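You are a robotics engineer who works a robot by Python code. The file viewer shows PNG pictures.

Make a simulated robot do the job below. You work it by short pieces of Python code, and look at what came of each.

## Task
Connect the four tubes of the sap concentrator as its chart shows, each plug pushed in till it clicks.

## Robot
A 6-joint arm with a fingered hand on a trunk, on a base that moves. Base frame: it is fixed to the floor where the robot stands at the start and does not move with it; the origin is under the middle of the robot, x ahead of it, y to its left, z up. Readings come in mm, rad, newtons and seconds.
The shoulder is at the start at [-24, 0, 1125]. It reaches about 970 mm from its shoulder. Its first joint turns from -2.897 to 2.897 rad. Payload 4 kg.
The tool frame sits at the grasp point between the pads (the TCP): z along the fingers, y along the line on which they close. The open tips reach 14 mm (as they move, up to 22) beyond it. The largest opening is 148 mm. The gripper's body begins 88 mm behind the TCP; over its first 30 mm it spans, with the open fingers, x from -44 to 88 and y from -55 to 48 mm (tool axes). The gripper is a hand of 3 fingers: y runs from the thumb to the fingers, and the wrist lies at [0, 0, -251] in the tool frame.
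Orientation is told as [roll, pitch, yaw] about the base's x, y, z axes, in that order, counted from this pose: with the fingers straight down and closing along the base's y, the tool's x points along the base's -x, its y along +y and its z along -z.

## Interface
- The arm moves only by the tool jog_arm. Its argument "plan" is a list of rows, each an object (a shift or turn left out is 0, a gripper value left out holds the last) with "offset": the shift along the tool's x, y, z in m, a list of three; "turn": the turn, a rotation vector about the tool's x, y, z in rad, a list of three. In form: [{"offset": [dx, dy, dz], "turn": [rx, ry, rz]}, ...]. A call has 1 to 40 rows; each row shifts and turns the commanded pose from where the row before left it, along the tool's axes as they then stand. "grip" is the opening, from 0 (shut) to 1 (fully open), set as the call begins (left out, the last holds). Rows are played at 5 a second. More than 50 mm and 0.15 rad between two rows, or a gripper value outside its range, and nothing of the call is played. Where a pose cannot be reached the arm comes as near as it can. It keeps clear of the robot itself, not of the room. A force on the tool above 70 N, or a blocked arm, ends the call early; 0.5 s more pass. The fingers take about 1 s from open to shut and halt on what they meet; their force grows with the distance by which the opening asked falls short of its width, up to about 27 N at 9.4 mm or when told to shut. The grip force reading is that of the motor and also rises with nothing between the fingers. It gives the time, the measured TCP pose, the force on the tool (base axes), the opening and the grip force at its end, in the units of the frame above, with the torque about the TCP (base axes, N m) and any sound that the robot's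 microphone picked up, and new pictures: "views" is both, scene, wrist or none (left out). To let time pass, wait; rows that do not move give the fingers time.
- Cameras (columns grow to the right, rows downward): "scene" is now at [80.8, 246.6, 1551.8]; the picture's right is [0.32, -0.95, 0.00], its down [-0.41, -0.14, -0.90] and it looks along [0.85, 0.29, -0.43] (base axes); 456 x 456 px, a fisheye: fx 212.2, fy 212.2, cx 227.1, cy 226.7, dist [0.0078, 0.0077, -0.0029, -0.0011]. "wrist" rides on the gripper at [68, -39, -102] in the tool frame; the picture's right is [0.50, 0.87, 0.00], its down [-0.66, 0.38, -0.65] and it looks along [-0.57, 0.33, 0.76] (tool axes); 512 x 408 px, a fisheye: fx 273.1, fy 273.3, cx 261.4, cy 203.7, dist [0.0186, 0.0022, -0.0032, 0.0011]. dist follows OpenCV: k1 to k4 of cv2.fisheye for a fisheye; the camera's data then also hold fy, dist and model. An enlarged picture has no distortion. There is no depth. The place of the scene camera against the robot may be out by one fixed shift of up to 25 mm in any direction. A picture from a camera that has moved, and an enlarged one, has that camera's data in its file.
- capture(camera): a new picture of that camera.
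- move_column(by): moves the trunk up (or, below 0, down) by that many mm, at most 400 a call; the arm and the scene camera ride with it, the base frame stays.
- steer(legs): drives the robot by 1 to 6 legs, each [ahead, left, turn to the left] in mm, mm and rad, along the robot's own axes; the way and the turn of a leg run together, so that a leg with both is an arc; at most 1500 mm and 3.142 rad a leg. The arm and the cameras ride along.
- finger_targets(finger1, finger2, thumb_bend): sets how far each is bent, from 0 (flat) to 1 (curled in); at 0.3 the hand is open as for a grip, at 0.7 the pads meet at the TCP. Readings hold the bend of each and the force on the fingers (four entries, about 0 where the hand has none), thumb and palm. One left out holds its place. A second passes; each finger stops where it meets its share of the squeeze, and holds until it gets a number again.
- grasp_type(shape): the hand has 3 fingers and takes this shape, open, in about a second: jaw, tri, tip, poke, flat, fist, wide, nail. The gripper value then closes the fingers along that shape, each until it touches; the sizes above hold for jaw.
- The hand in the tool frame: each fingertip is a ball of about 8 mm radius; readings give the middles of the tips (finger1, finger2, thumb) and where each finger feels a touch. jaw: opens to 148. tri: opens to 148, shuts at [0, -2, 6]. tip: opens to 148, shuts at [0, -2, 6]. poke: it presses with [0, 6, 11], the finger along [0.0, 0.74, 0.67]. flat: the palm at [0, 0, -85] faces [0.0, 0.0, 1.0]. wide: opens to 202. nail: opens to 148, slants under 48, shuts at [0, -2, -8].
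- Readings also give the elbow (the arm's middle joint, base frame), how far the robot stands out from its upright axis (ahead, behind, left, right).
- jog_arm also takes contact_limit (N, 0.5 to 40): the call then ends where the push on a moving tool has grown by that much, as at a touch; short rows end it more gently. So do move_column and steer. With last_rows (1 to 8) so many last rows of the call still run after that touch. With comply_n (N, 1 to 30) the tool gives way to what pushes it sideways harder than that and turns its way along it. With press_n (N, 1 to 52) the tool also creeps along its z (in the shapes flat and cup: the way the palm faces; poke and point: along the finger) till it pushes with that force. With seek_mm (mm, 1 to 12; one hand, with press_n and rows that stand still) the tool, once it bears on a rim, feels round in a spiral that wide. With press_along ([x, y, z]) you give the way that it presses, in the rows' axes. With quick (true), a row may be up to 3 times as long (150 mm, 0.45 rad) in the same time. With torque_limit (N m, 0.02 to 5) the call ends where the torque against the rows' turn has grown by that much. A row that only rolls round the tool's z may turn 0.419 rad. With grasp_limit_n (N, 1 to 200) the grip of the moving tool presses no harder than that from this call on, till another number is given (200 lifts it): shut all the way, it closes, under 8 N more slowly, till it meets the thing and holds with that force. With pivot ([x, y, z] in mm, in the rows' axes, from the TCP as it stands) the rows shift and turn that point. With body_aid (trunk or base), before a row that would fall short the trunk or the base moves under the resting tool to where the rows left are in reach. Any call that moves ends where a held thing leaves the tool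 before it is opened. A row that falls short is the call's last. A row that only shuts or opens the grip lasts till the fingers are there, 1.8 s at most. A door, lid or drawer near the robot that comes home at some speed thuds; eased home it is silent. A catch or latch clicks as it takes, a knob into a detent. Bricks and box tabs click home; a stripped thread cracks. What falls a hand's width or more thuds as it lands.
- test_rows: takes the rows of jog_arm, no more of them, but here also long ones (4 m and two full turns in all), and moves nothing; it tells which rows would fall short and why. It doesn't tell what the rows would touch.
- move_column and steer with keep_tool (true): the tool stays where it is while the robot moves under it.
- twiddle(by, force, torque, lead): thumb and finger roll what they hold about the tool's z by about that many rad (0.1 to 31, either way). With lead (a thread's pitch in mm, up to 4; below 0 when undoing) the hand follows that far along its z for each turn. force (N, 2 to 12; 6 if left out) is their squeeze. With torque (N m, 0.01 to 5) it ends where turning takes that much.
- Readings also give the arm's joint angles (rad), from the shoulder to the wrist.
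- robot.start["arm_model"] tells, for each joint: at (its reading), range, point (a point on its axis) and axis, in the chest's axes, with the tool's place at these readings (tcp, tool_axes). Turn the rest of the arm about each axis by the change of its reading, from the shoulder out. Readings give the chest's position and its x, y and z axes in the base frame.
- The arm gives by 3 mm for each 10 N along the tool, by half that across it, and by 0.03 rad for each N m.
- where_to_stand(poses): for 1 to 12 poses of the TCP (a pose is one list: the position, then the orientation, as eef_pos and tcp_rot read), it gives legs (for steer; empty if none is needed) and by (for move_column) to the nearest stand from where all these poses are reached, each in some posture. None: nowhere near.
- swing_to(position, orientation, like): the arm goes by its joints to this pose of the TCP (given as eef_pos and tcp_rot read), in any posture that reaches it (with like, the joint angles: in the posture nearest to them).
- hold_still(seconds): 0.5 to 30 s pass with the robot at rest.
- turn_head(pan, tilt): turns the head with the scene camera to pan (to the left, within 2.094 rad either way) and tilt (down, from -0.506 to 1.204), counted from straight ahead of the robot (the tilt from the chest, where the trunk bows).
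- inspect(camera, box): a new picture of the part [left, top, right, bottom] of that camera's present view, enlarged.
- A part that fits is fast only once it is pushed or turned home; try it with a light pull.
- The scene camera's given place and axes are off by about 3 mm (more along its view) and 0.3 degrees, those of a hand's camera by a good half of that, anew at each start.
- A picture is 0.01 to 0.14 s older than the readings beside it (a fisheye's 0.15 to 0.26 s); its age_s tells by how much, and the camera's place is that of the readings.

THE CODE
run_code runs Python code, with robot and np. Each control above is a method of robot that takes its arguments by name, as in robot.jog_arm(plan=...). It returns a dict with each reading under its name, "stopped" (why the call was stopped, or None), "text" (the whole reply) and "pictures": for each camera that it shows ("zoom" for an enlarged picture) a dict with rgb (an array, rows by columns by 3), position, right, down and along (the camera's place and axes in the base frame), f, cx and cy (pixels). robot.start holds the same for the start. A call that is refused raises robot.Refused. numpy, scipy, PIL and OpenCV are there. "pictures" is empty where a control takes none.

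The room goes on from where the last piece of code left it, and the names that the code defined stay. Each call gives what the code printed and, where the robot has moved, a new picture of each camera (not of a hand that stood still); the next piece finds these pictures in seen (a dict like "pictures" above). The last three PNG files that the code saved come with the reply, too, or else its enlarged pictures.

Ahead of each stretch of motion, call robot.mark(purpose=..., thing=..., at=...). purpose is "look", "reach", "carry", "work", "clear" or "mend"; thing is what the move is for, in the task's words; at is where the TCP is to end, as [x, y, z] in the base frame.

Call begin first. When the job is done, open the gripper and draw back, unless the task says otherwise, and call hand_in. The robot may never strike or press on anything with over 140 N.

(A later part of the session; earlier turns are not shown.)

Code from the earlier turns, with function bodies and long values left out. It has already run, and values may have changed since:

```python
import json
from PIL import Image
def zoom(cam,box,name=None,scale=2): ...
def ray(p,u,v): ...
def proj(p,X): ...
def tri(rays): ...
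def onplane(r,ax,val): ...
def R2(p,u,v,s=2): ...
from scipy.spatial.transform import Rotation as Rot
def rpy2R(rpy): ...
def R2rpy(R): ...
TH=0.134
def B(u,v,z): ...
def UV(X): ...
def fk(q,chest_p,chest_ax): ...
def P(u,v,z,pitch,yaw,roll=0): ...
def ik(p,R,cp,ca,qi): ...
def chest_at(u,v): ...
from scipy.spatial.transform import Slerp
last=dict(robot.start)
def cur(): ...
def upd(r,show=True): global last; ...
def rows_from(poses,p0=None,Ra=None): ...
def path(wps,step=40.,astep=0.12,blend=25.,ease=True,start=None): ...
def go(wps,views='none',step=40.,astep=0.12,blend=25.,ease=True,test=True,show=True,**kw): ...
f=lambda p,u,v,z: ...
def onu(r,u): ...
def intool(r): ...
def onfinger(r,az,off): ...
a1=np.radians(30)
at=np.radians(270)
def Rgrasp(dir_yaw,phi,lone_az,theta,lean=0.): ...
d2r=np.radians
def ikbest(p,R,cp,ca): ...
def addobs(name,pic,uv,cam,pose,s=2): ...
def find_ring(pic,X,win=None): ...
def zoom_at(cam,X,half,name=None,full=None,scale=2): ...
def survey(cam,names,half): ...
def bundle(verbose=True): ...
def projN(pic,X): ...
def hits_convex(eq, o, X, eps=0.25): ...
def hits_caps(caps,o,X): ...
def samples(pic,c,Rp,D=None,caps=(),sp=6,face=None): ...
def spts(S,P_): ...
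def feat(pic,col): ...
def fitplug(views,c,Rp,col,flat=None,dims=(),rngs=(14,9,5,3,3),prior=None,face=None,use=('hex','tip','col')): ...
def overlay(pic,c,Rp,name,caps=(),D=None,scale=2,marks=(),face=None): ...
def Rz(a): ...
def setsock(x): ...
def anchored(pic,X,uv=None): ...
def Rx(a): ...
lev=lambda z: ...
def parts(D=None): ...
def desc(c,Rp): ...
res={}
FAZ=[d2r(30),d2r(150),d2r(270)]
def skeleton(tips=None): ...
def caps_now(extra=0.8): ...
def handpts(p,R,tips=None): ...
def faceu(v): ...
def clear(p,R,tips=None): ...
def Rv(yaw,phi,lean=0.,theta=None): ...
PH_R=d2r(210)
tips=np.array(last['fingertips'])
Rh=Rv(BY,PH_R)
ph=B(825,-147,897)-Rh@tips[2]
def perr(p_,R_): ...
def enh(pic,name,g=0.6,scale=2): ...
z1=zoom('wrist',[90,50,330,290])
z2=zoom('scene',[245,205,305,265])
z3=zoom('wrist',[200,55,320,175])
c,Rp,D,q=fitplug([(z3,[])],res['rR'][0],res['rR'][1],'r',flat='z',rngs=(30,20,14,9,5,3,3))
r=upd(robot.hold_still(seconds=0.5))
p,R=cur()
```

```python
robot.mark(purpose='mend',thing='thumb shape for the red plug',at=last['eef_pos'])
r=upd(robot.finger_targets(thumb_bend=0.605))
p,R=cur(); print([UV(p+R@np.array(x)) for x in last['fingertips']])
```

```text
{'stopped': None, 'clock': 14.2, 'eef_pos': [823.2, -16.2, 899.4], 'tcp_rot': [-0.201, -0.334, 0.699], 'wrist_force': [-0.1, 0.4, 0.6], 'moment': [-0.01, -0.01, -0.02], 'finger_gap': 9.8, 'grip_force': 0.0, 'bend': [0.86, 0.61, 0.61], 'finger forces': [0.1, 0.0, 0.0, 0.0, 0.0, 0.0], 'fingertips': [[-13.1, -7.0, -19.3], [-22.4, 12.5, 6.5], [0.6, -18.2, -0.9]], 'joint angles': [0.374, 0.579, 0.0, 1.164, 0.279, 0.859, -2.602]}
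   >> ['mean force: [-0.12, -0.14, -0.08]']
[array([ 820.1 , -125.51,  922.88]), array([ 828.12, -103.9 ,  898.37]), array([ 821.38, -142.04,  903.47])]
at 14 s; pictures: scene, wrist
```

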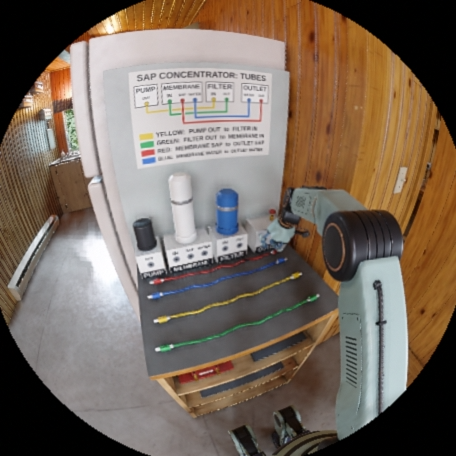

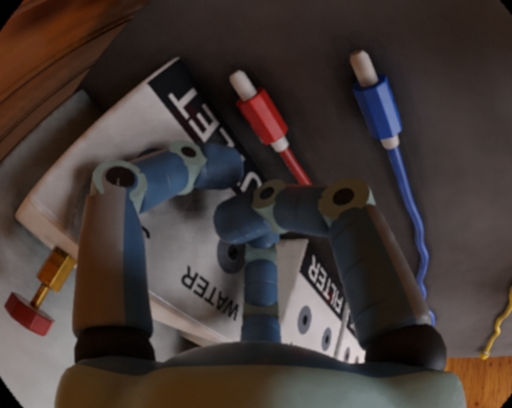

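```python
r=upd(robot.finger_targets(thumb_bend=0.565))
p,R=cur(); print([UV(p+R@np.array(x)) for x in last['fingertips']])
z1=zoom('wrist',[90,100,290,260]); enh(z1,'a.png')
```

```text
{'stopped': None, 'clock': 15.1, 'eef_pos': [823.2, -16.2, 899.4], 'tcp_rot': [-0.201, -0.334, 0.699], 'wrist_force': [-0.5, -0.3, 1.2], 'moment': [-0.03, 0.0, 0.0], 'finger_gap': 13.7, 'grip_force': 0.1, 'bend': [0.86, 0.61, 0.58], 'finger forces': [0.0, 0.0, 0.0, 0.0, 0.0, 0.0], 'fingertips': [[-13.1, -7.0, -19.3], [-22.4, 12.5, 6.5], [0.2, -24.8, -1.5]], 'joint angles': [0.375, 0.579, 0.0, 1.164, 0.279, 0.859, -2.602]}
   >> ['mean force: [0.03, -0.03, -0.21]']
[array([ 820.1 , -125.51,  922.88]), array([ 828.12, -103.9 ,  898.37]), array([ 824.57, -147.53,  905.4 ])]
at 15 s; pictures: scene, wrist, a.png
```

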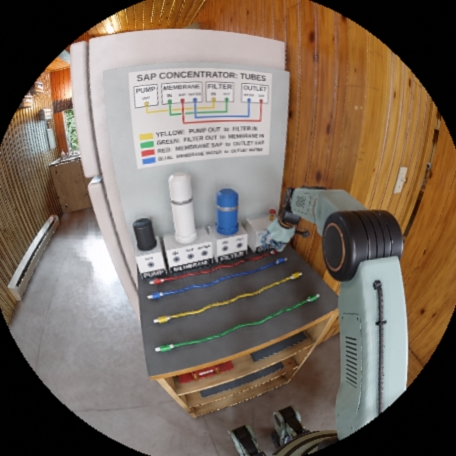

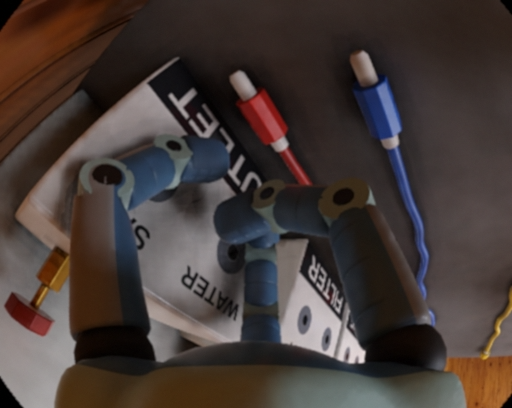

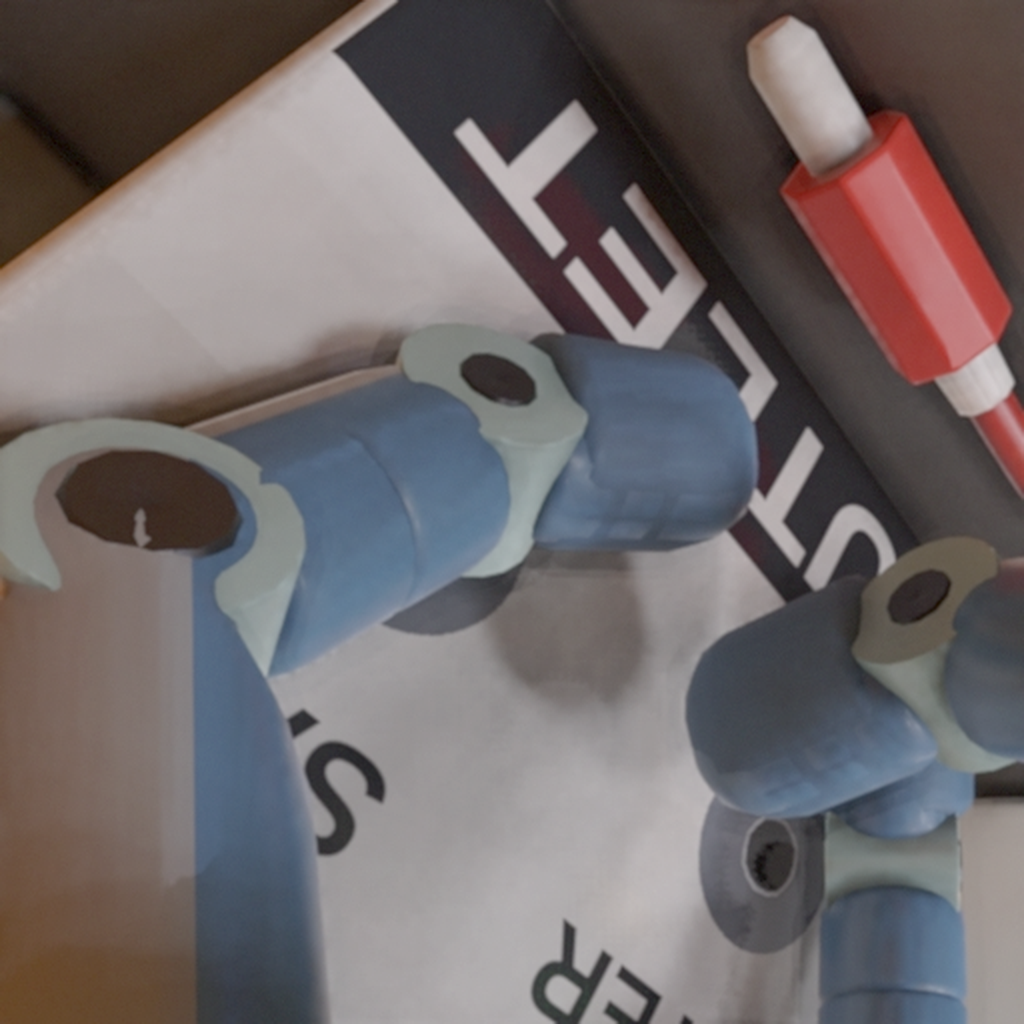

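```python
p,R=cur()
z4=zoom('wrist',[140,40,220,120]); enh(z4,'a.png')
z5=zoom('wrist',[205,230,265,290]); enh(z5,'b.png')
z6=zoom('wrist',[330,45,430,165])
cbR,RbR,D,q=fitplug([(z6,[])],res['bR'][0],res['bR'][1],'b',flat='z',rngs=(30,20,14,9,5,3,3)); print(desc(cbR,RbR),q)
for nm,(u,v),off,az in [('th dist',(498,378),9,at),('th mid',(148,500),11,at)]:
    print(nm,np.round(onfinger(R2(z1,u,v),az,off),1))
```

```text
uvz [ 757.1 -133.1  867.1] yaw -88.3 pitch 0.1 roll -1.3 (181, 0.224755638095216)
th dist [ 42.8 -13. ]
th mid [ 56.6 -44. ]
at 15 s; pictures: a.png, b.png
```

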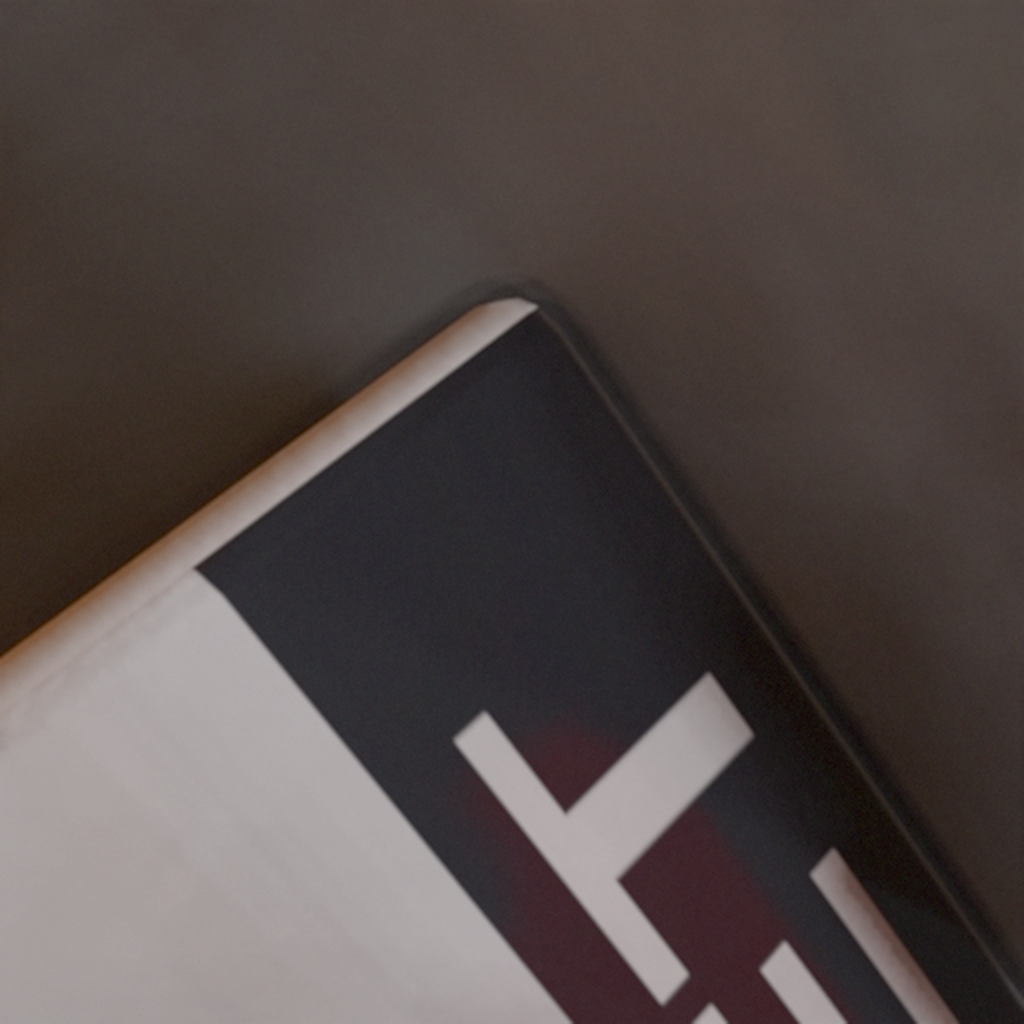

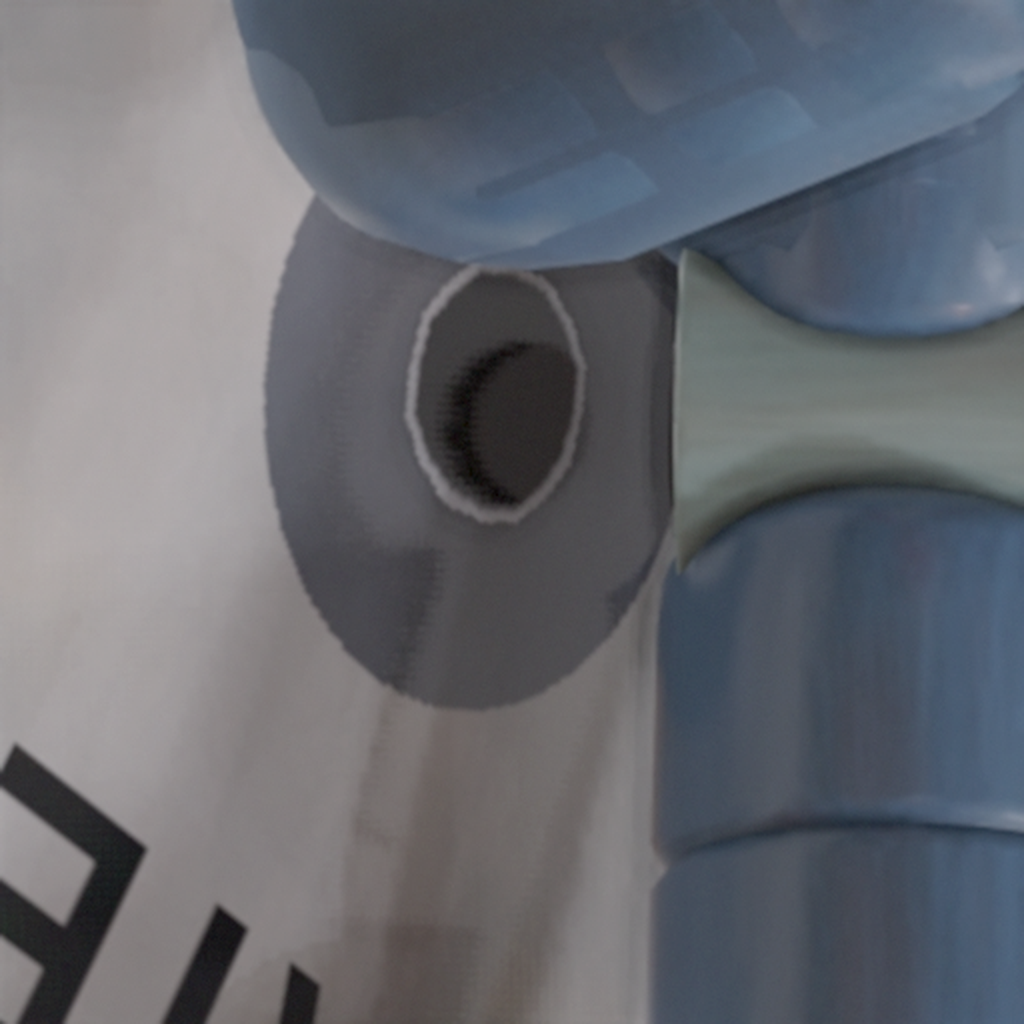

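```python
print('foot',[UV(onplane(R2(z4,u,v),2,861.5)) for u,v in [(575,362),(800,672),(1000,962)]])
print('OW',UV(onplane(R2(z5,495,394),2,918.7)),onu(R2(z5,495,394),841.3))
print(UV(z5['position']))
addobs('OW',z5,(495,394),'wrist',cur()); x2=bundle()
```

```text
foot [array([ 841.46, -189.36,  861.5 ]), array([ 840.71, -171.46,  861.5 ]), array([ 840.59, -152.32,  861.5 ])]
OW [841.86 -97.85 918.7 ] [841.3  -98.37 919.03]
[ 739.64 -193.05  979.2 ]
u0,yaw,z0 839.6605219677796 0.004974931208474265 918.0611676410668 vs [ 326.2   236.66  186.41  136.19   59.15    3.4   -98.62 -159.16]
wrist t [ 1.28  0.54 -0.29] rot mrad [2.05 1.28 0.64] scene t [13.64  5.21 -6.32] rot [-7.73  1.65  3.08] rms 0.3211410586428574
at 15 s; pictures: none, as the robot has not moved
```

```python
setsock(x2); xb=x2; BY=xb[1]
tips=np.array(last['fingertips']); f2=tips[1]
def at(X,Rr,m): return (np.array(X)-Rr@m,Rr)
Ra=Rv(d2r(-5),PH_R); Rb=Rv(d2r(14),PH_R)
w1_=at(B(829.3,-124.5,884),Ra,f2); w2_=at(B(829.3,-124.5,868.8),Ra,f2)
w3_=at(B(820,-124.5,868.8),Ra,f2); w4_=at(B(798.5,-122.5,868.8),Rb,f2)
for w in (w1_,w2_,w4_): print(clear(*w),[UV(w[0]+w[1]@x) for x in tips])
robot.mark(purpose='reach',thing='red tube, right plug',at=[float(x) for x in w2_[0]])
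r=go([w1_,w2_],step=5,astep=0.03,blend=4,contact_limit=4,test=False); perr(*w2_)
if not r['stopped']:
    robot.mark(purpose='work',thing='red tube, right plug: draw it off the box',at=[float(x) for x in w4_[0]])
    r=go([w3_,w4_],step=7,astep=0.07,blend=4,test=False); perr(*w4_)
```

```text
([(np.float64(17.0), 6), (np.float64(24.1), 12), (np.float64(33.1), 2)], [(np.float64(3.4), 6), (np.float64(5.3), 10), (np.float64(6.2), 8), (np.float64(6.3), 9)]) [array([ 819.36, -145.25,  908.56]), array([ 829.3, -124.5,  884. ]), array([ 821.66, -167.6 ,  891.07])]
([(np.float64(1.8), 6), (np.float64(8.9), 12), (np.float64(17.9), 2)], [(np.float64(3.4), 6), (np.float64(5.3), 10), (np.float64(6.2), 8), (np.float64(6.3), 9)]) [array([ 819.36, -145.25,  893.36]), array([ 829.3, -124.5,  868.8]), array([ 821.66, -167.6 ,  875.87])]
([(np.float64(1.8), 6), (np.float64(8.9), 12), (np.float64(17.9), 2)], [(np.float64(22.2), 16), (np.float64(23.2), 15), (np.float64(25.6), 14), (np.float64(26.0), 13)]) [array([ 795.86, -145.36,  893.36]), array([ 798.5, -122.5,  868.8]), array([ 805.31, -165.74,  875.87])]
{'stopped': None, 'clock': 17.6, 'eef_pos': [820.9, -37.5, 871.0], 'tcp_rot': [-0.197, -0.324, 0.599], 'wrist_force': [0.7, -0.2, 0.8], 'moment': [-0.01, -0.06, 0.0], 'finger_gap': 13.6, 'grip_force': 0.2, 'bend': [0.86, 0.61, 0.57], 'finger forces': [0.0, 0.1, 0.0, 0.0, 0.4, 0.0], 'fingertips': [[-13.1, -7.0, -19.3], [-22.4, 12.5, 6.5], [0.2, -24.8, -1.5]], 'joint angles': [0.387, 0.611, 0.0, 1.185, 0.246, 0.803, -2.512]}
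   >> ['touch: [-, -, [6.5, -22.2, 3.0]]', "joints allow a turn about the tool's z of: [5.411, -0.349]"]
pose error uvz [-4.3 -1.7  1.1] rot mrad [-0.9  6.7 -3.9]
{'stopped': None, 'clock': 19.7, 'eef_pos': [801.5, -35.9, 871.9], 'tcp_rot': [-0.213, -0.334, 0.932], 'wrist_force': [-2.5, 5.5, 3.7], 'moment': [-0.09, -0.22, -0.37], 'finger_gap': 12.7, 'grip_force': 3.2, 'bend': [0.86, 0.62, 0.57], 'finger forces': [0.1, 6.5, 0.0, 0.0, 0.0, 0.1], 'fingertips': [[-13.1, -7.0, -19.3], [-19.9, 12.7, 6.3], [0.2, -24.8, -1.5]], 'joint angles': [0.445, 0.592, 0.0, 1.236, 0.431, 0.846, -2.997]}
   >> ['touch: [-, [-15.5, 14.9, 15.4], -]', "joints allow a turn about the tool's z of: [5.934, 0.0]"]
pose error uvz [-0.1  4.8  2. ] rot mrad [ -6.4 -11.8  -7.7]
at 20 s; pictures: scene, wrist
```

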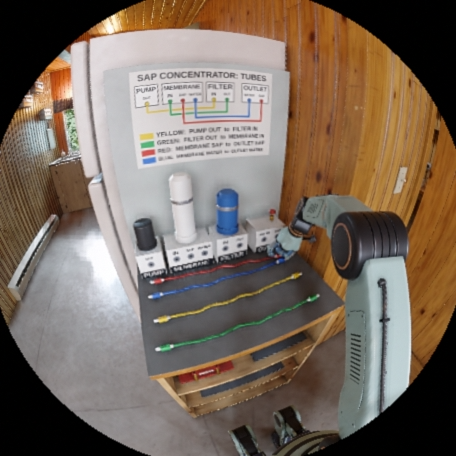

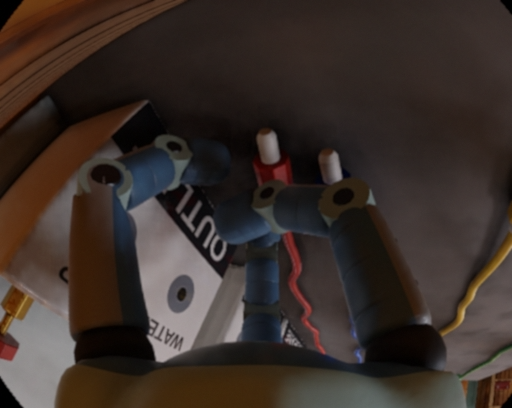

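```python
print(r['text'])
p,R=cur(); print('touch',UV(p+R@np.array([-15.5,14.9,15.4])),'tips',[UV(p+R@np.array(x)) for x in last['fingertips']])
z1=zoom('wrist',[215,105,355,245]); enh(z1,'a.png',0.5)
z2=zoom('scene',[250,225,305,280]); enh(z2,'b.png')
```

```text
clock: 19.7
eef_pos: [801.5, -35.9, 871.9]
tcp_rot: [-0.213, -0.334, 0.932]
wrist_force: [-2.5, 5.5, 3.7]
moment: [-0.09, -0.22, -0.37]
finger_gap: 12.7
grip_force: 3.2
shape: fingers
bend: [0.86, 0.62, 0.57]
finger forces: [0.1, 6.5, 0.0, 0.0, 0.0, 0.1]
fingertips: [[-13.1, -7.0, -19.3], [-19.9, 12.7, 6.3], [0.2, -24.8, -1.5]]
touch: [-, [-15.5, 14.9, 15.4], -]
joint angles: [0.445, 0.592, 0.0, 1.236, 0.431, 0.846, -2.997]
elbow: [403.7, 39.0, 1212.9]
joints allow a turn about the tool's z of: [5.934, 0.0]
trunk travel left (down, up): [-127.0, 190.0]
robot x, y, heading: [156.4, 107.1, 0.135]
stands out: [662.0, 317.0, 361.0, 345.0]
chest position: [89.6, 100.9, 984.3]
chest axes: [[0.9702, 0.1303, -0.2044], [-0.1332, 0.9911, -0.0006], [0.2025, 0.0278, 0.9789]]
head pan, tilt: [-0.351, 0.55]
touch [ 795.81 -120.01  859.79] tips [array([ 795.48, -140.5 ,  895.41]), array([ 796.73, -119.39,  870.07]), array([ 804.98, -161.07,  878.17])]
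at 20 s; pictures: a.png, b.png
```

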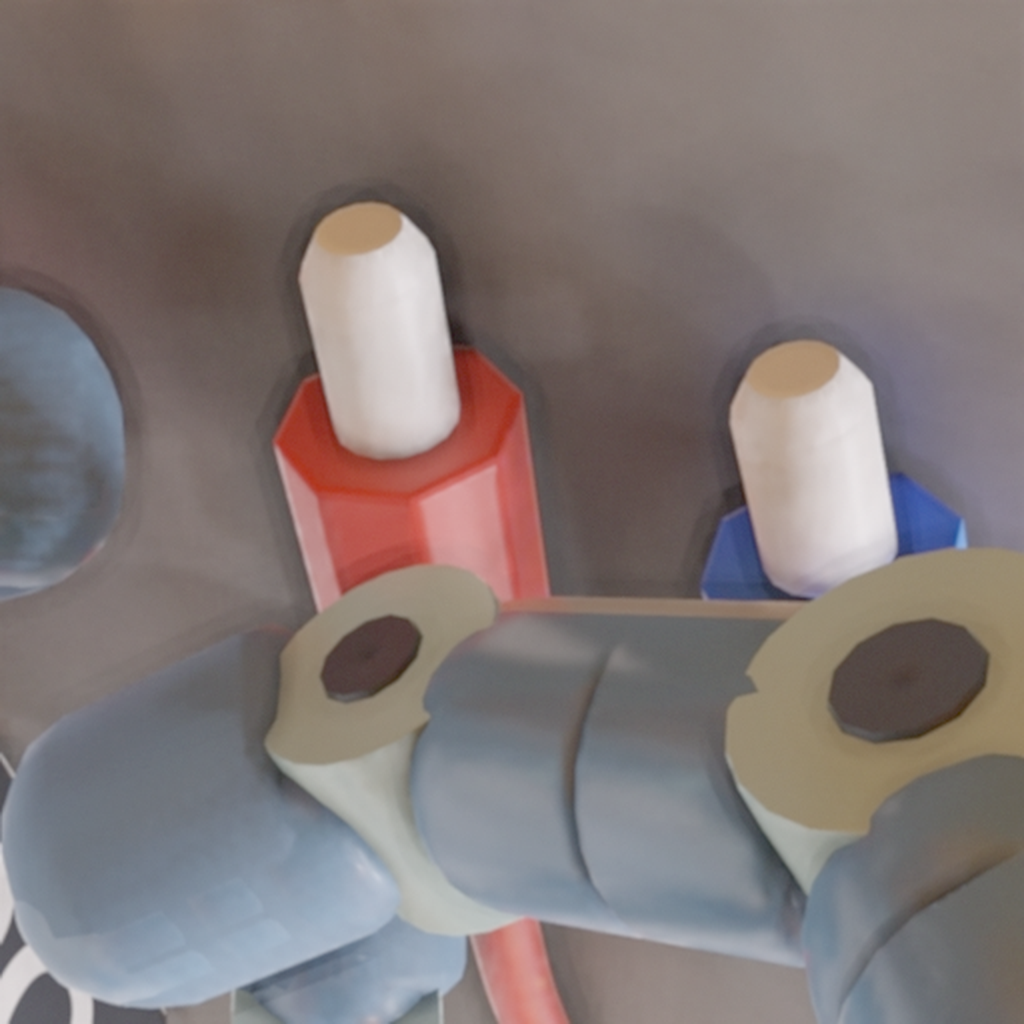

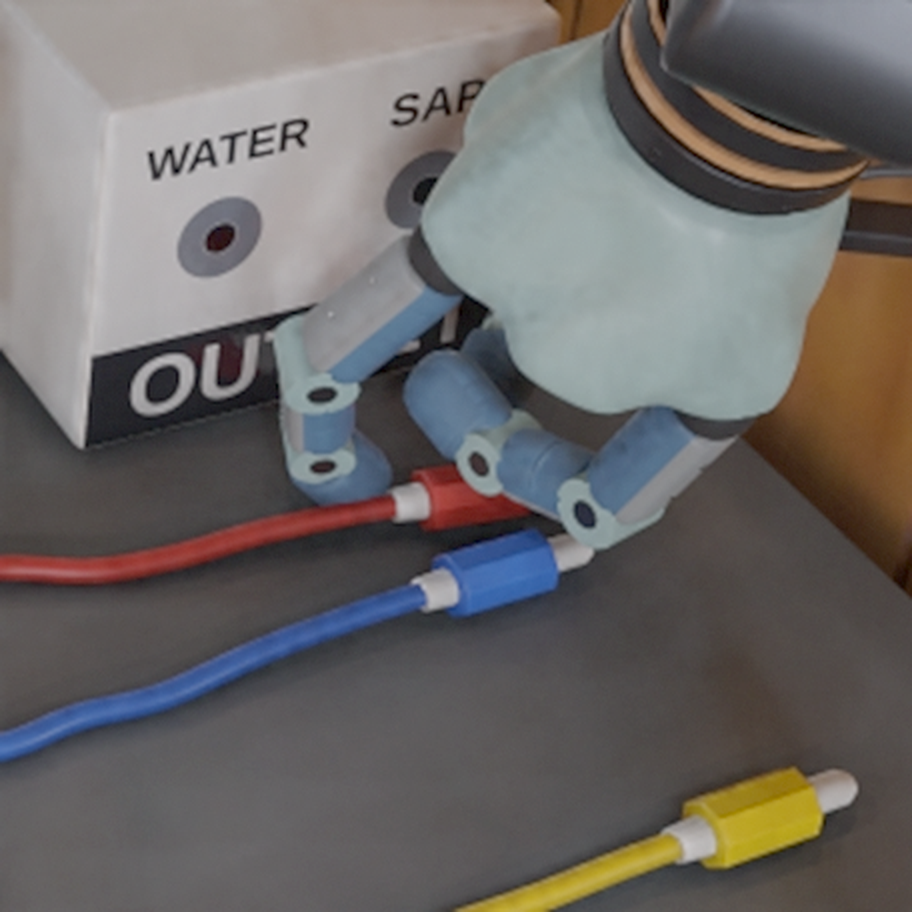

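```python
import re
cR,RR_,D,q=fitplug([(z1,caps_now(1.5))],B(783,-143,866.8),Rz(TH-np.pi/2),'r',flat=866.8,rngs=(40,30,20,14,9,5,3,3)); print(desc(cR,RR_),q)
cR,RR_,D,q=fitplug([(z1,caps_now(1.5))],cR,RR_,'r',flat='z',rngs=(9,5,3,3)); print(desc(cR,RR_),q)
overlay(z1,cR,RR_,'a.png',caps=caps_now(1.5))
def test_tips(rows):
    t_=robot.test_rows(plan=rows)['text']; m=re.search(r'base frame\): (\[\[.*\]\])',t_)
    return np.array(json.loads(m.group(1))) if m else t_
def commanded(n=10):
    rng=np.random.default_rng(0); p,R=cur(); tp=np.array(last['fingertips']); A=[];b=[]
    for i in range(n):
        off=rng.uniform(-1,1,3)*[150,150,60]+[0,0,-70] if i else np.zeros(3)
        T=test_tips([dict(offset=[float(x) for x in off/1000],turn=[0,0,0])])
        if isinstance(T,str): continue
        A+=list(tp+off); b+=list(T)
    A=np.array(A);b=np.array(b); Rc=Rot.align_vectors(b-b.mean(0),A-A.mean(0))[0].as_matrix(); pc=b.mean(0)-Rc@A.mean(0)
    return pc,Rc,np.sqrt(np.mean((A@Rc.T+pc-b)**2))
pc,Rc,e=commanded(); print(UV(pc),e); perr(pc,Rc); print('target was',UV(w4_[0]))
```

```text
uvz [ 785.  -144.6  866.8] yaw -97.3 pitch 0.0 roll 0.0 (99, 0.17180343959261055)
uvz [ 784.8 -144.8  867. ] yaw -97.3 pitch 0.0 roll 0.0 (99, 0.22259400368653512)
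[ 790.61 -145.01  869.94] 0.3848814856218373
pose error uvz [-1.1  2.4  2. ] rot mrad [ -4.8 -10.7  -9.8]
target was [ 789.64 -147.41  869.9 ]
at 20 s; pictures: scene, wrist, a.png
```

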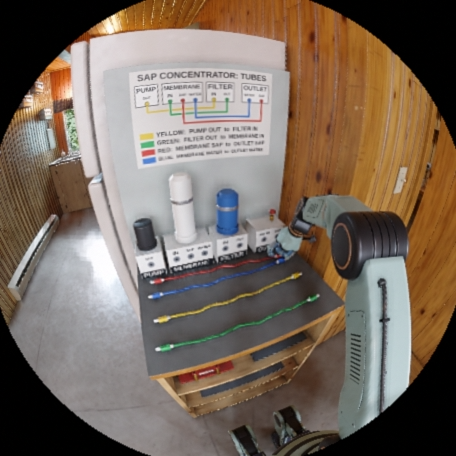

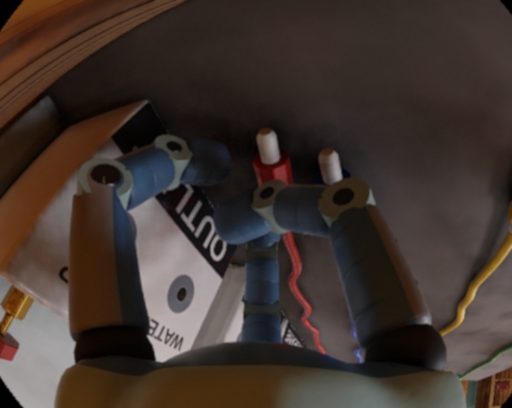

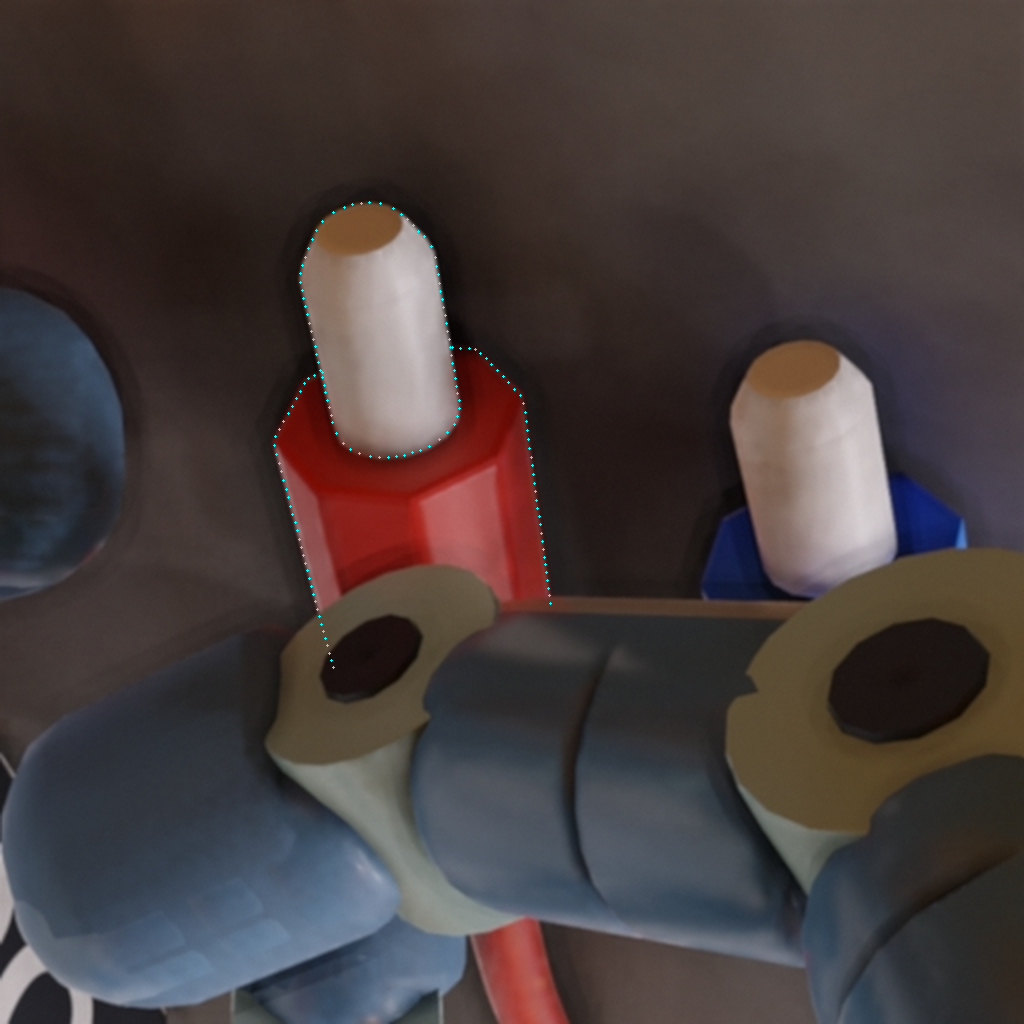

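```python
ZT=859.7
CMD=[pc,Rc]
def resync(show=True):
    pc,Rc,e=commanded(12)
    if show: print('commanded vs tracked',np.round(UV(pc-CMD[0]),1),np.round(UV(Rot.from_matrix(Rc@CMD[1].T).as_rotvec())*1e3,1),'fit',round(e,2))
    CMD[:]=[pc,Rc]
def brief(r):
    p,R=cur()
    print('t',r['clock'],'stopped',r['stopped'],'uvz',np.round(UV(p),1),'F',np.round(UV(r['wrist_force']),1),'M',r['moment'],'bend',r['bend'],'ff',r['finger forces'],'grip',r['grip_force'],'\n   tips',r['fingertips'],'q',r['joint angles'])
    ex=[l for l in r['text'].split('\n') if l.split(':')[0] not in robot.start and not l.startswith('joints allow')]
    if ex: print('   >>',ex)
def go(wps,views='none',step=40.,astep=0.12,blend=25.,ease=True,tail=True,check=True,**kw):
    pp=path(wps,step,astep,blend,ease,start=tuple(CMD))
    if tail and len(pp)>1:
        # soften the stop: split the last row unevenly
        (pa,Ra_),(pb,Rb_)=pp[-2],pp[-1]
        if np.linalg.norm(pb-pa)>5:
            sl=Slerp([0,1],Rot.from_matrix([Ra_,Rb_])); pp=pp[:-1]+[(pa+(pb-pa)*0.75,sl(0.75).as_matrix()),(pb,Rb_)]
    rows=rows_from(pp,*CMD)
    if check:
        t_=robot.test_rows(plan=rows)['text']
        if 'every row is in reach' not in t_: print(t_); raise RuntimeError('not in reach')
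    r=upd(robot.jog_arm(plan=rows,views=views,**kw),False); brief(r)
    CMD[:]=list(pp[-1])
    if r['stopped'] or any(k in kw for k in('press_n','comply_n')): resync()
    perr(*CMD)
    return r
def preview(wps,tips=None,**kw):
    pp=path(wps,start=tuple(CMD),**kw); cl=[clear(*x,tips) for x in pp]
    print(len(pp),'rows; table',min(c[0][0] for c in cl),'box',min(c[1][0] for c in cl),'| end',cl[-1])
    print(robot.test_rows(plan=rows_from(pp,*CMD))['text'].split('\n')[0])
f2=np.array([-22.4,12.5,6.5])
Rk=Rv(d2r(-90),PH_R)
up1=(CMD[0]+B(2,0,24),Rv(d2r(6),PH_R))
hov=at(B(772,-108,898),Rk,f2)
preview([up1,hov],blend=8)
robot.mark(purpose='reach',thing='blue tube, right plug: make room beside the red one',at=[float(x) for x in hov[0]])
r=go([up1,hov],step=14,blend=8)
resync()
```

```text
17 rows; table (np.float64(11.3), 6) box (np.float64(22.8), 10) | end ([(np.float64(29.6), 6), (np.float64(37.4), 12), (np.float64(46.4), 2)], [(np.float64(35.0), 10), (np.float64(36.0), 9), (np.float64(44.3), 23), (np.float64(47.9), 24)])
every row is in reach
t 23.6 stopped None uvz [751.4 -93.6 898.1] F [-0.1  0.5 -0.3] M [-0.01, 0.02, -0.01] bend [0.86, 0.61, 0.58] ff [0.0, 0.0, 0.0, 0.0, 0.0, 0.0] grip 0.1 
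   tips [[-13.1, -7.0, -19.3], [-20.8, 12.0, 6.4], [0.6, -24.5, -1.2]] q [0.148, 0.562, 0.0, 1.176, -0.382, 1.162, -0.525]
pose error uvz [ 1.5 -0.3 -1. ] rot mrad [-1.7 -5.9  5.3]
commanded vs tracked [ 0.1 -0.1 -0. ] [-0.6 -1.5  0.9] fit 0.4
at 24 s; pictures: scene, wrist
```

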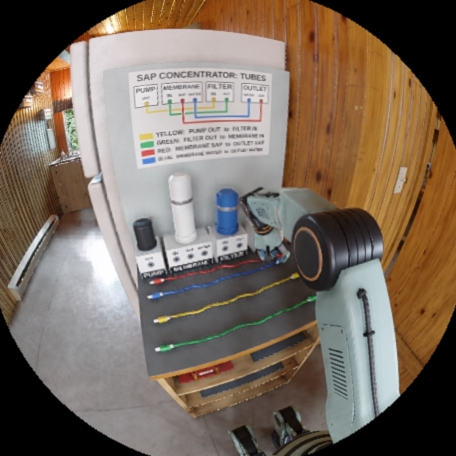

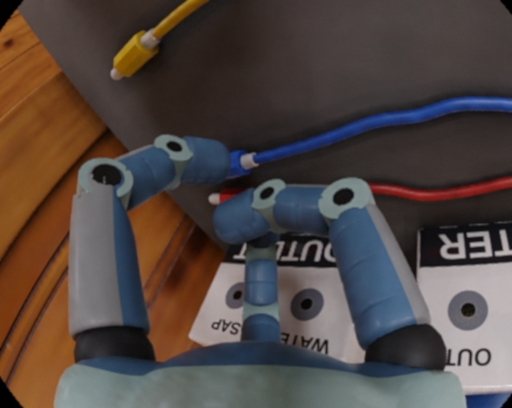

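```python
robot.mark(purpose='mend',thing='thumb shape for the pinch',at=last['eef_pos'])
r=upd(robot.finger_targets(thumb_bend=0.3),False); brief(r)
z1=zoom('wrist',[190,130,300,240]); enh(z1,'a.png')
```

```text
t 24.9 stopped None uvz [751.4 -93.8 898.3] F [-0.   0.6  0.2] M [0.03, 0.0, 0.02] bend [0.86, 0.61, 0.3] ff [0.1, 0.0, 0.1, 0.0, 0.0, 0.0] grip 0.1 
   tips [[-13.1, -7.0, -19.3], [-20.8, 12.0, 6.4], [0.7, -81.8, 6.3]] q [0.148, 0.562, 0.0, 1.175, -0.382, 1.164, -0.527]
   >> ['mean force: [-0.07, -0.04, 0.03]']
at 25 s; pictures: scene, wrist, a.png
```

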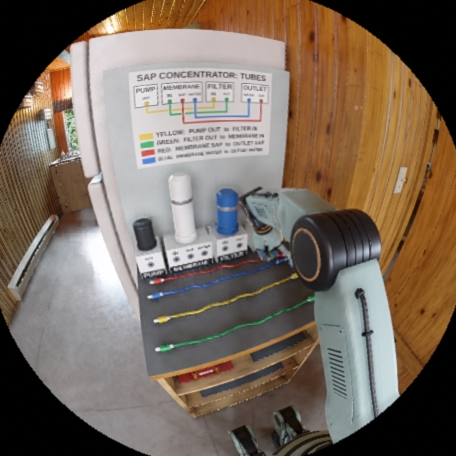

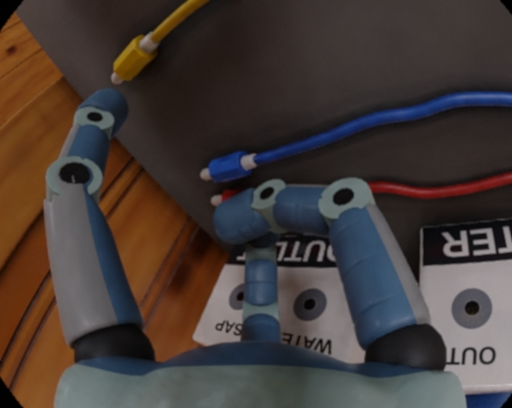

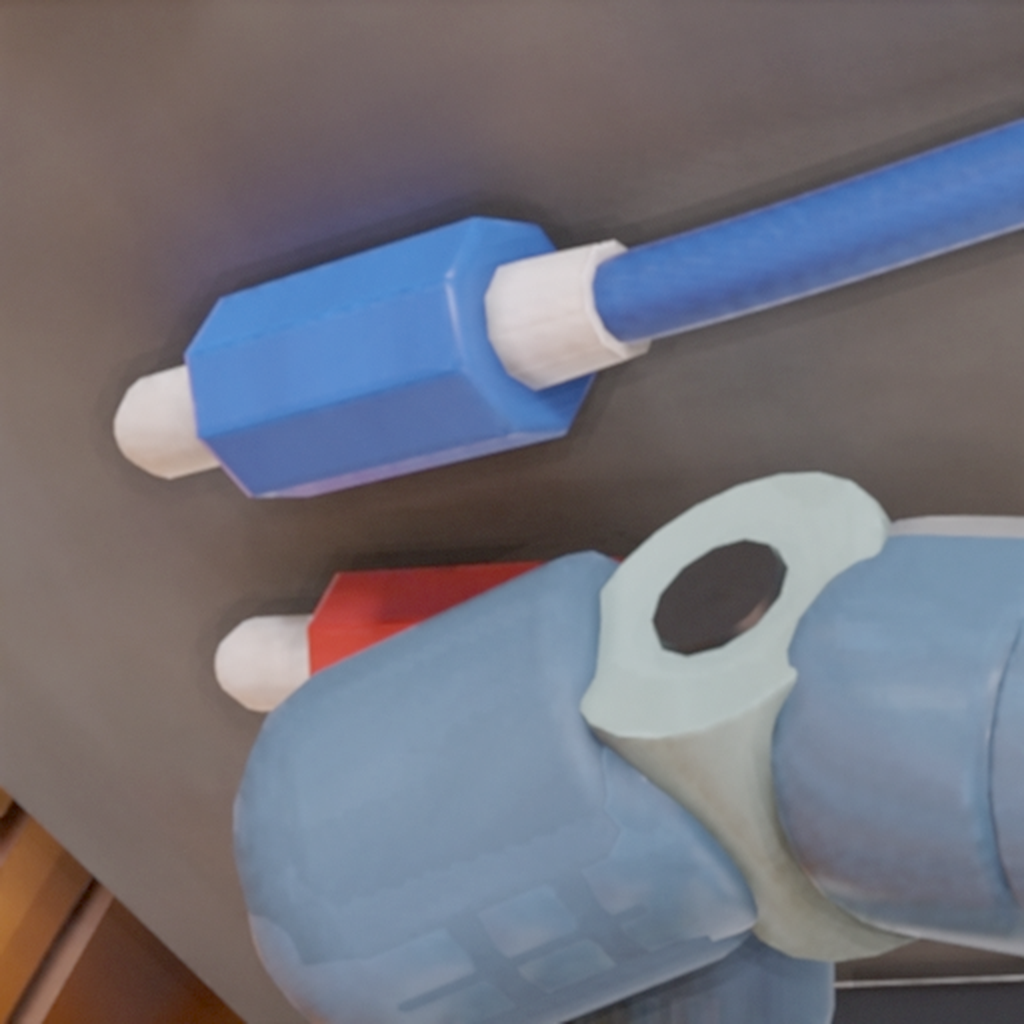

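```python
cbR,RbR,D,q=fitplug([(z1,caps_now(1.5))],cbR,RbR,'b',flat='z',rngs=(30,20,14,9,5,3,3)); print(desc(cbR,RbR),q)
robot.mark(purpose='reach',thing='blue tube, right plug: make room beside the red one',at=[float(x) for x in hov[0]-[0,0,26]])
r=upd(robot.finger_targets(finger1=1.0,thumb_bend=0.615),False); brief(r)
f2=np.array(last['fingertips'][1])
dn=at(B(772.5,-108,872.5),Rk,f2)
preview([dn])
r=go([dn],step=7,contact_limit=4)
p,R=cur(); print([UV(p+R@np.array(x)) for x in last['fingertips']])
```

```text
uvz [ 756.  -133.9  867.3] yaw -88.4 pitch 0.1 roll -1.3 (131, 0.3775658419980354)
t 26.1 stopped None uvz [751.4 -93.8 898.3] F [-0.9  0.3  0.6] M [0.03, -0.01, 0.02] bend [1.0, 0.61, 0.32] ff [0.1, 0.0, 0.0, 0.0, 0.1, 0.0] grip 0.1 
   tips [[-18.2, -11.2, -44.1], [-20.8, 12.0, 6.4], [0.4, -38.3, 12.1]] q [0.148, 0.562, 0.0, 1.175, -0.382, 1.164, -0.527]
   >> ['mean force: [0.08, 0.0, -0.14]']
1 rows; table (np.float64(2.1), 12) box (np.float64(33.1), 10) | end ([(np.float64(2.1), 12), (np.float64(4.8), 6), (np.float64(21.4), 2)], [(np.float64(33.1), 10), (np.float64(34.1), 9), (np.float64(41.1), 23), (np.float64(42.4), 24)])
every row is in reach
t 27.8 stopped None uvz [753.  -93.4 873.6] F [ 0.1 -0.2  0.4] M [-0.01, -0.03, -0.01] bend [1.0, 0.61, 0.38] ff [0.0, 0.0, 0.0, 0.0, 0.1, 0.1] grip 0.0 
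   tips [[-18.2, -11.2, -44.1], [-20.8, 12.0, 6.4], [-0.3, -20.7, 2.9]] q [0.148, 0.595, 0.0, 1.187, -0.387, 1.127, -0.506]
pose error uvz [ 1.3  1.  -0.3] rot mrad [0.  0.7 0.6]
[array([752.41, -96.72, 922.49]), array([ 773.77, -106.96,  872.15]), array([ 735.2 , -104.37,  874.9 ])]
at 28 s; pictures: scene, wrist
```

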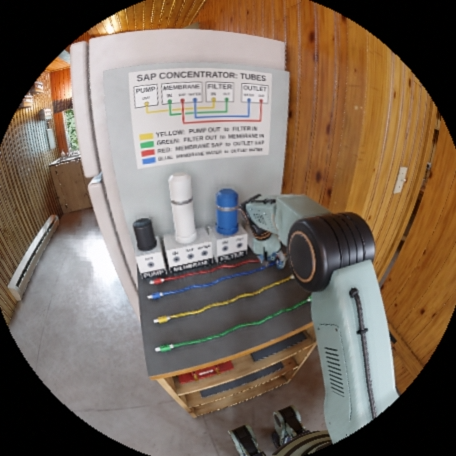

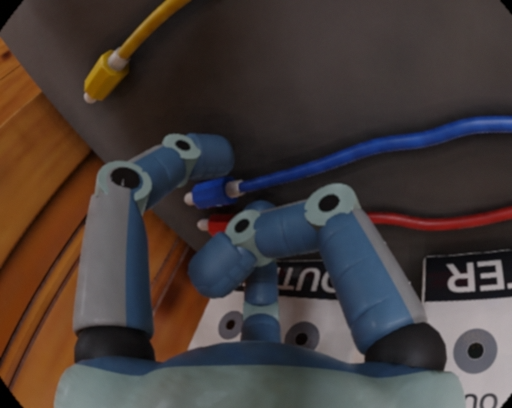

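```python
tips=np.array(last['fingertips']); f2=tips[1]
dr=at(B(747,-112,872.5),Rk,f2)
robot.mark(purpose='work',thing='blue tube, right plug: make room beside the red one',at=[float(x) for x in dr[0]])
r=go([dr],step=7)
tips=np.array(last['fingertips']); mid=(tips[1]+tips[2])/2
Rg=Rv(d2r(-97.3),PH_R,lean=d2r(6))
up=(CMD[0]+B(3,0,22),Rk); hov=at(cR+B(-2,0,28),Rg,mid)
preview([up,hov],blend=8); print(clear(*at(cR+[0,0,5],Rg,mid)), [UV(at(cR+[0,0,5],Rg,mid)[0]+Rg@x) for x in tips])
robot.mark(purpose='reach',thing='red tube, right plug',at=[float(x) for x in at(cR+[0,0,5],Rg,mid)[0]])
r=go([up,hov],step=12,blend=8)
p,R=cur(); print([UV(p+R@np.array(x)) for x in last['fingertips']])
```

```text
t 29.4 stopped None uvz [725.8 -98.6 872.7] F [ 0.   0.  -0.8] M [0.02, 0.0, 0.03] bend [1.0, 0.61, 0.62] ff [0.0, 0.0, 0.0, 0.0, 0.0, 0.0] grip 0.0 
   tips [[-18.2, -11.2, -44.1], [-20.8, 12.0, 6.4], [-0.3, -16.8, -1.3]] q [0.162, 0.524, 0.0, 1.323, -0.398, 1.063, -0.492]
pose error uvz [-0.4 -0.1 -1.2] rot mrad [ 1.  -0.9  1.3]
4 rows; table (np.float64(21.8), 6) box (np.float64(10.7), 10) | end ([(np.float64(26.2), 6), (np.float64(28.4), 12), (np.float64(40.6), 2)], [(np.float64(10.7), 10), (np.float64(11.7), 9), (np.float64(18.6), 23), (np.float64(18.9), 22)])
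every row is in reach
([(np.float64(3.2), 6), (np.float64(5.4), 12), (np.float64(17.6), 2)], [(np.float64(8.7), 10), (np.float64(9.7), 9), (np.float64(13.6), 23), (np.float64(16.7), 22)]) [array([ 777.11, -136.47,  918.73]), array([ 802.13, -150.01,  870.92]), array([ 767.57, -139.54,  873.09])]
t 31.5 stopped None uvz [ 780.7 -135.3  892.4] F [ 0.1  0.5 -0.4] M [0.01, 0.0, 0.0] bend [1.0, 0.61, 0.62] ff [0.0, 0.0, 0.0, 0.1, 0.0, 0.1] grip 0.0 
   tips [[-18.2, -11.2, -44.1], [-20.8, 12.0, 6.4], [-0.3, -16.8, -1.3]] q [0.211, 0.66, 0.0, 1.019, -0.358, 1.155, -0.456]
pose error uvz [-0.5 -1.4 -0.8] rot mrad [5.8 5.  1.9]
[array([ 774.89, -138.14,  940.97]), array([ 799.69, -151.36,  892.96]), array([ 765.12, -140.97,  895.37])]
at 32 s; pictures: scene, wrist
```

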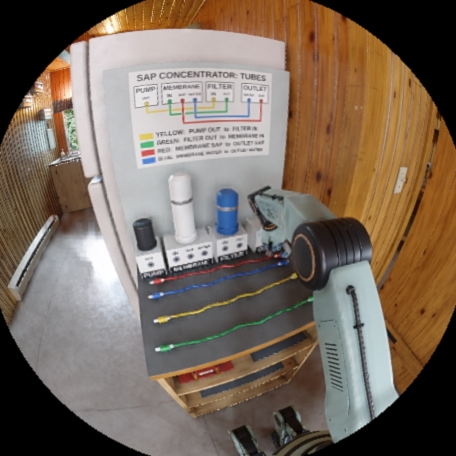

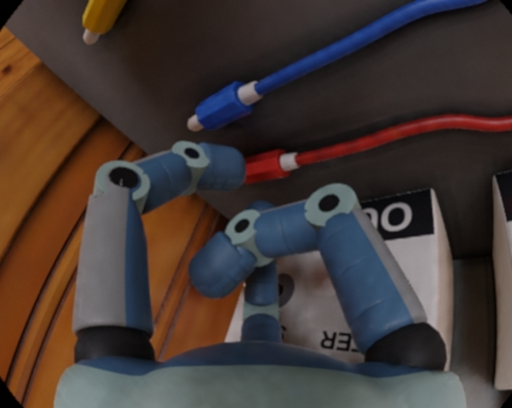

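```python
z1=zoom('wrist',[180,70,320,210])
r=upd(robot.finger_targets(thumb_bend=0.56),False); brief(r)
z1=zoom('wrist',[180,70,320,210])
SKT=np.array([[10,30,-12,49,-42],[17,35.9,-12.4,52.6,-42.3],[24.8,42.8,-13,56.6,-44],[82,78,-15.5,66,-47]])
SK=np.array([[-21,-1,-29,28,-42],[-15,8.8,-21,34.7,-41],[-5,18,-16,41,-41.5],[25.4,34.5,-16,52.8,-44],[82,78,-15.5,66,-47]])
def skeleton(tips=None):
    out=[]
    for i,(az,tp) in enumerate(zip(FAZ,tips if tips is not None else last['fingertips'])):
        e=np.array([np.cos(az),np.sin(az),0]); tp=np.array(tp,float); r_=tp@e; T_=SKT if (i==2 and tp[2]<3 and r_>0) else SK
        k=[np.interp(r_,T_[:,0],T_[:,j]) for j in range(1,5)]
        dj=e*k[0]+[0,0,k[1]]; mj=e*k[2]+[0,0,k[3]]; bj=e*37+[0,0,-88]
        tp=tp+2*(tp-dj)/np.linalg.norm(tp-dj)
        out+=[(tp,dj,8.8),(dj,mj,9.5),(mj,bj,11.)]
    return out
def handpts(p,R,tips=None):
    P_=[]
    for a,b,r_ in skeleton(tips): P_+=[(a,r_-0.5),(b,r_)]
    for z in(-85,-136): P_+=[(np.array([48*np.cos(a),48*np.sin(a),z]),0.) for a in np.arange(16)*np.pi/8]
    P_+=[(np.array([72,-41,-107.]),15),(np.array([82,-47,-120.]),16),(np.array([0,0,-251.]),55),(np.array([0,0,-190.]),50)]
    return [(UV(p+R@a),r_) for a,r_ in P_]
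cR,RR_,D,q=fitplug([(z1,caps_now(1.0))],cR,RR_,'r',flat='z',rngs=(20,14,9,5,3,3)); print(desc(cR,RR_),q)
cbR,RbR,D,q=fitplug([(z1,caps_now(1.0))],B(737,-133,867),Rz(TH-1.57),'b',flat=867,rngs=(50,30,20,14,9,5,3,3)); print(desc(cbR,RbR),q)
im=overlay(z1,cR,RR_,None,caps=caps_now(1.0)); im2=overlay(z1,cbR,RbR,None,caps=caps_now(1.0)); Image.fromarray(np.maximum(im,im2)).save('a.png')
```

```text
t 32.4 stopped None uvz [ 780.5 -135.1  892.6] F [ 0.6  0.  -0.2] M [-0.02, 0.02, -0.01] bend [1.0, 0.61, 0.57] ff [0.0, 0.0, 0.0, 0.1, 0.0, 0.0] grip 0.2 
   tips [[-18.2, -11.2, -44.1], [-20.8, 12.0, 6.4], [-0.1, -25.8, -1.4]] q [0.211, 0.656, 0.0, 1.023, -0.36, 1.154, -0.454]
   >> ['mean force: [-0.16, -0.4, -0.04]']
uvz [ 786.9 -145.1  867. ] yaw -97.1 pitch 0.0 roll 0.0 (109, 0.22435198784770521)
uvz [ 739.8 -136.6  867. ] yaw -61.5 pitch 0.0 roll 0.0 (53, 0.9315062683038198)
at 32 s; pictures: scene, wrist, a.png
```

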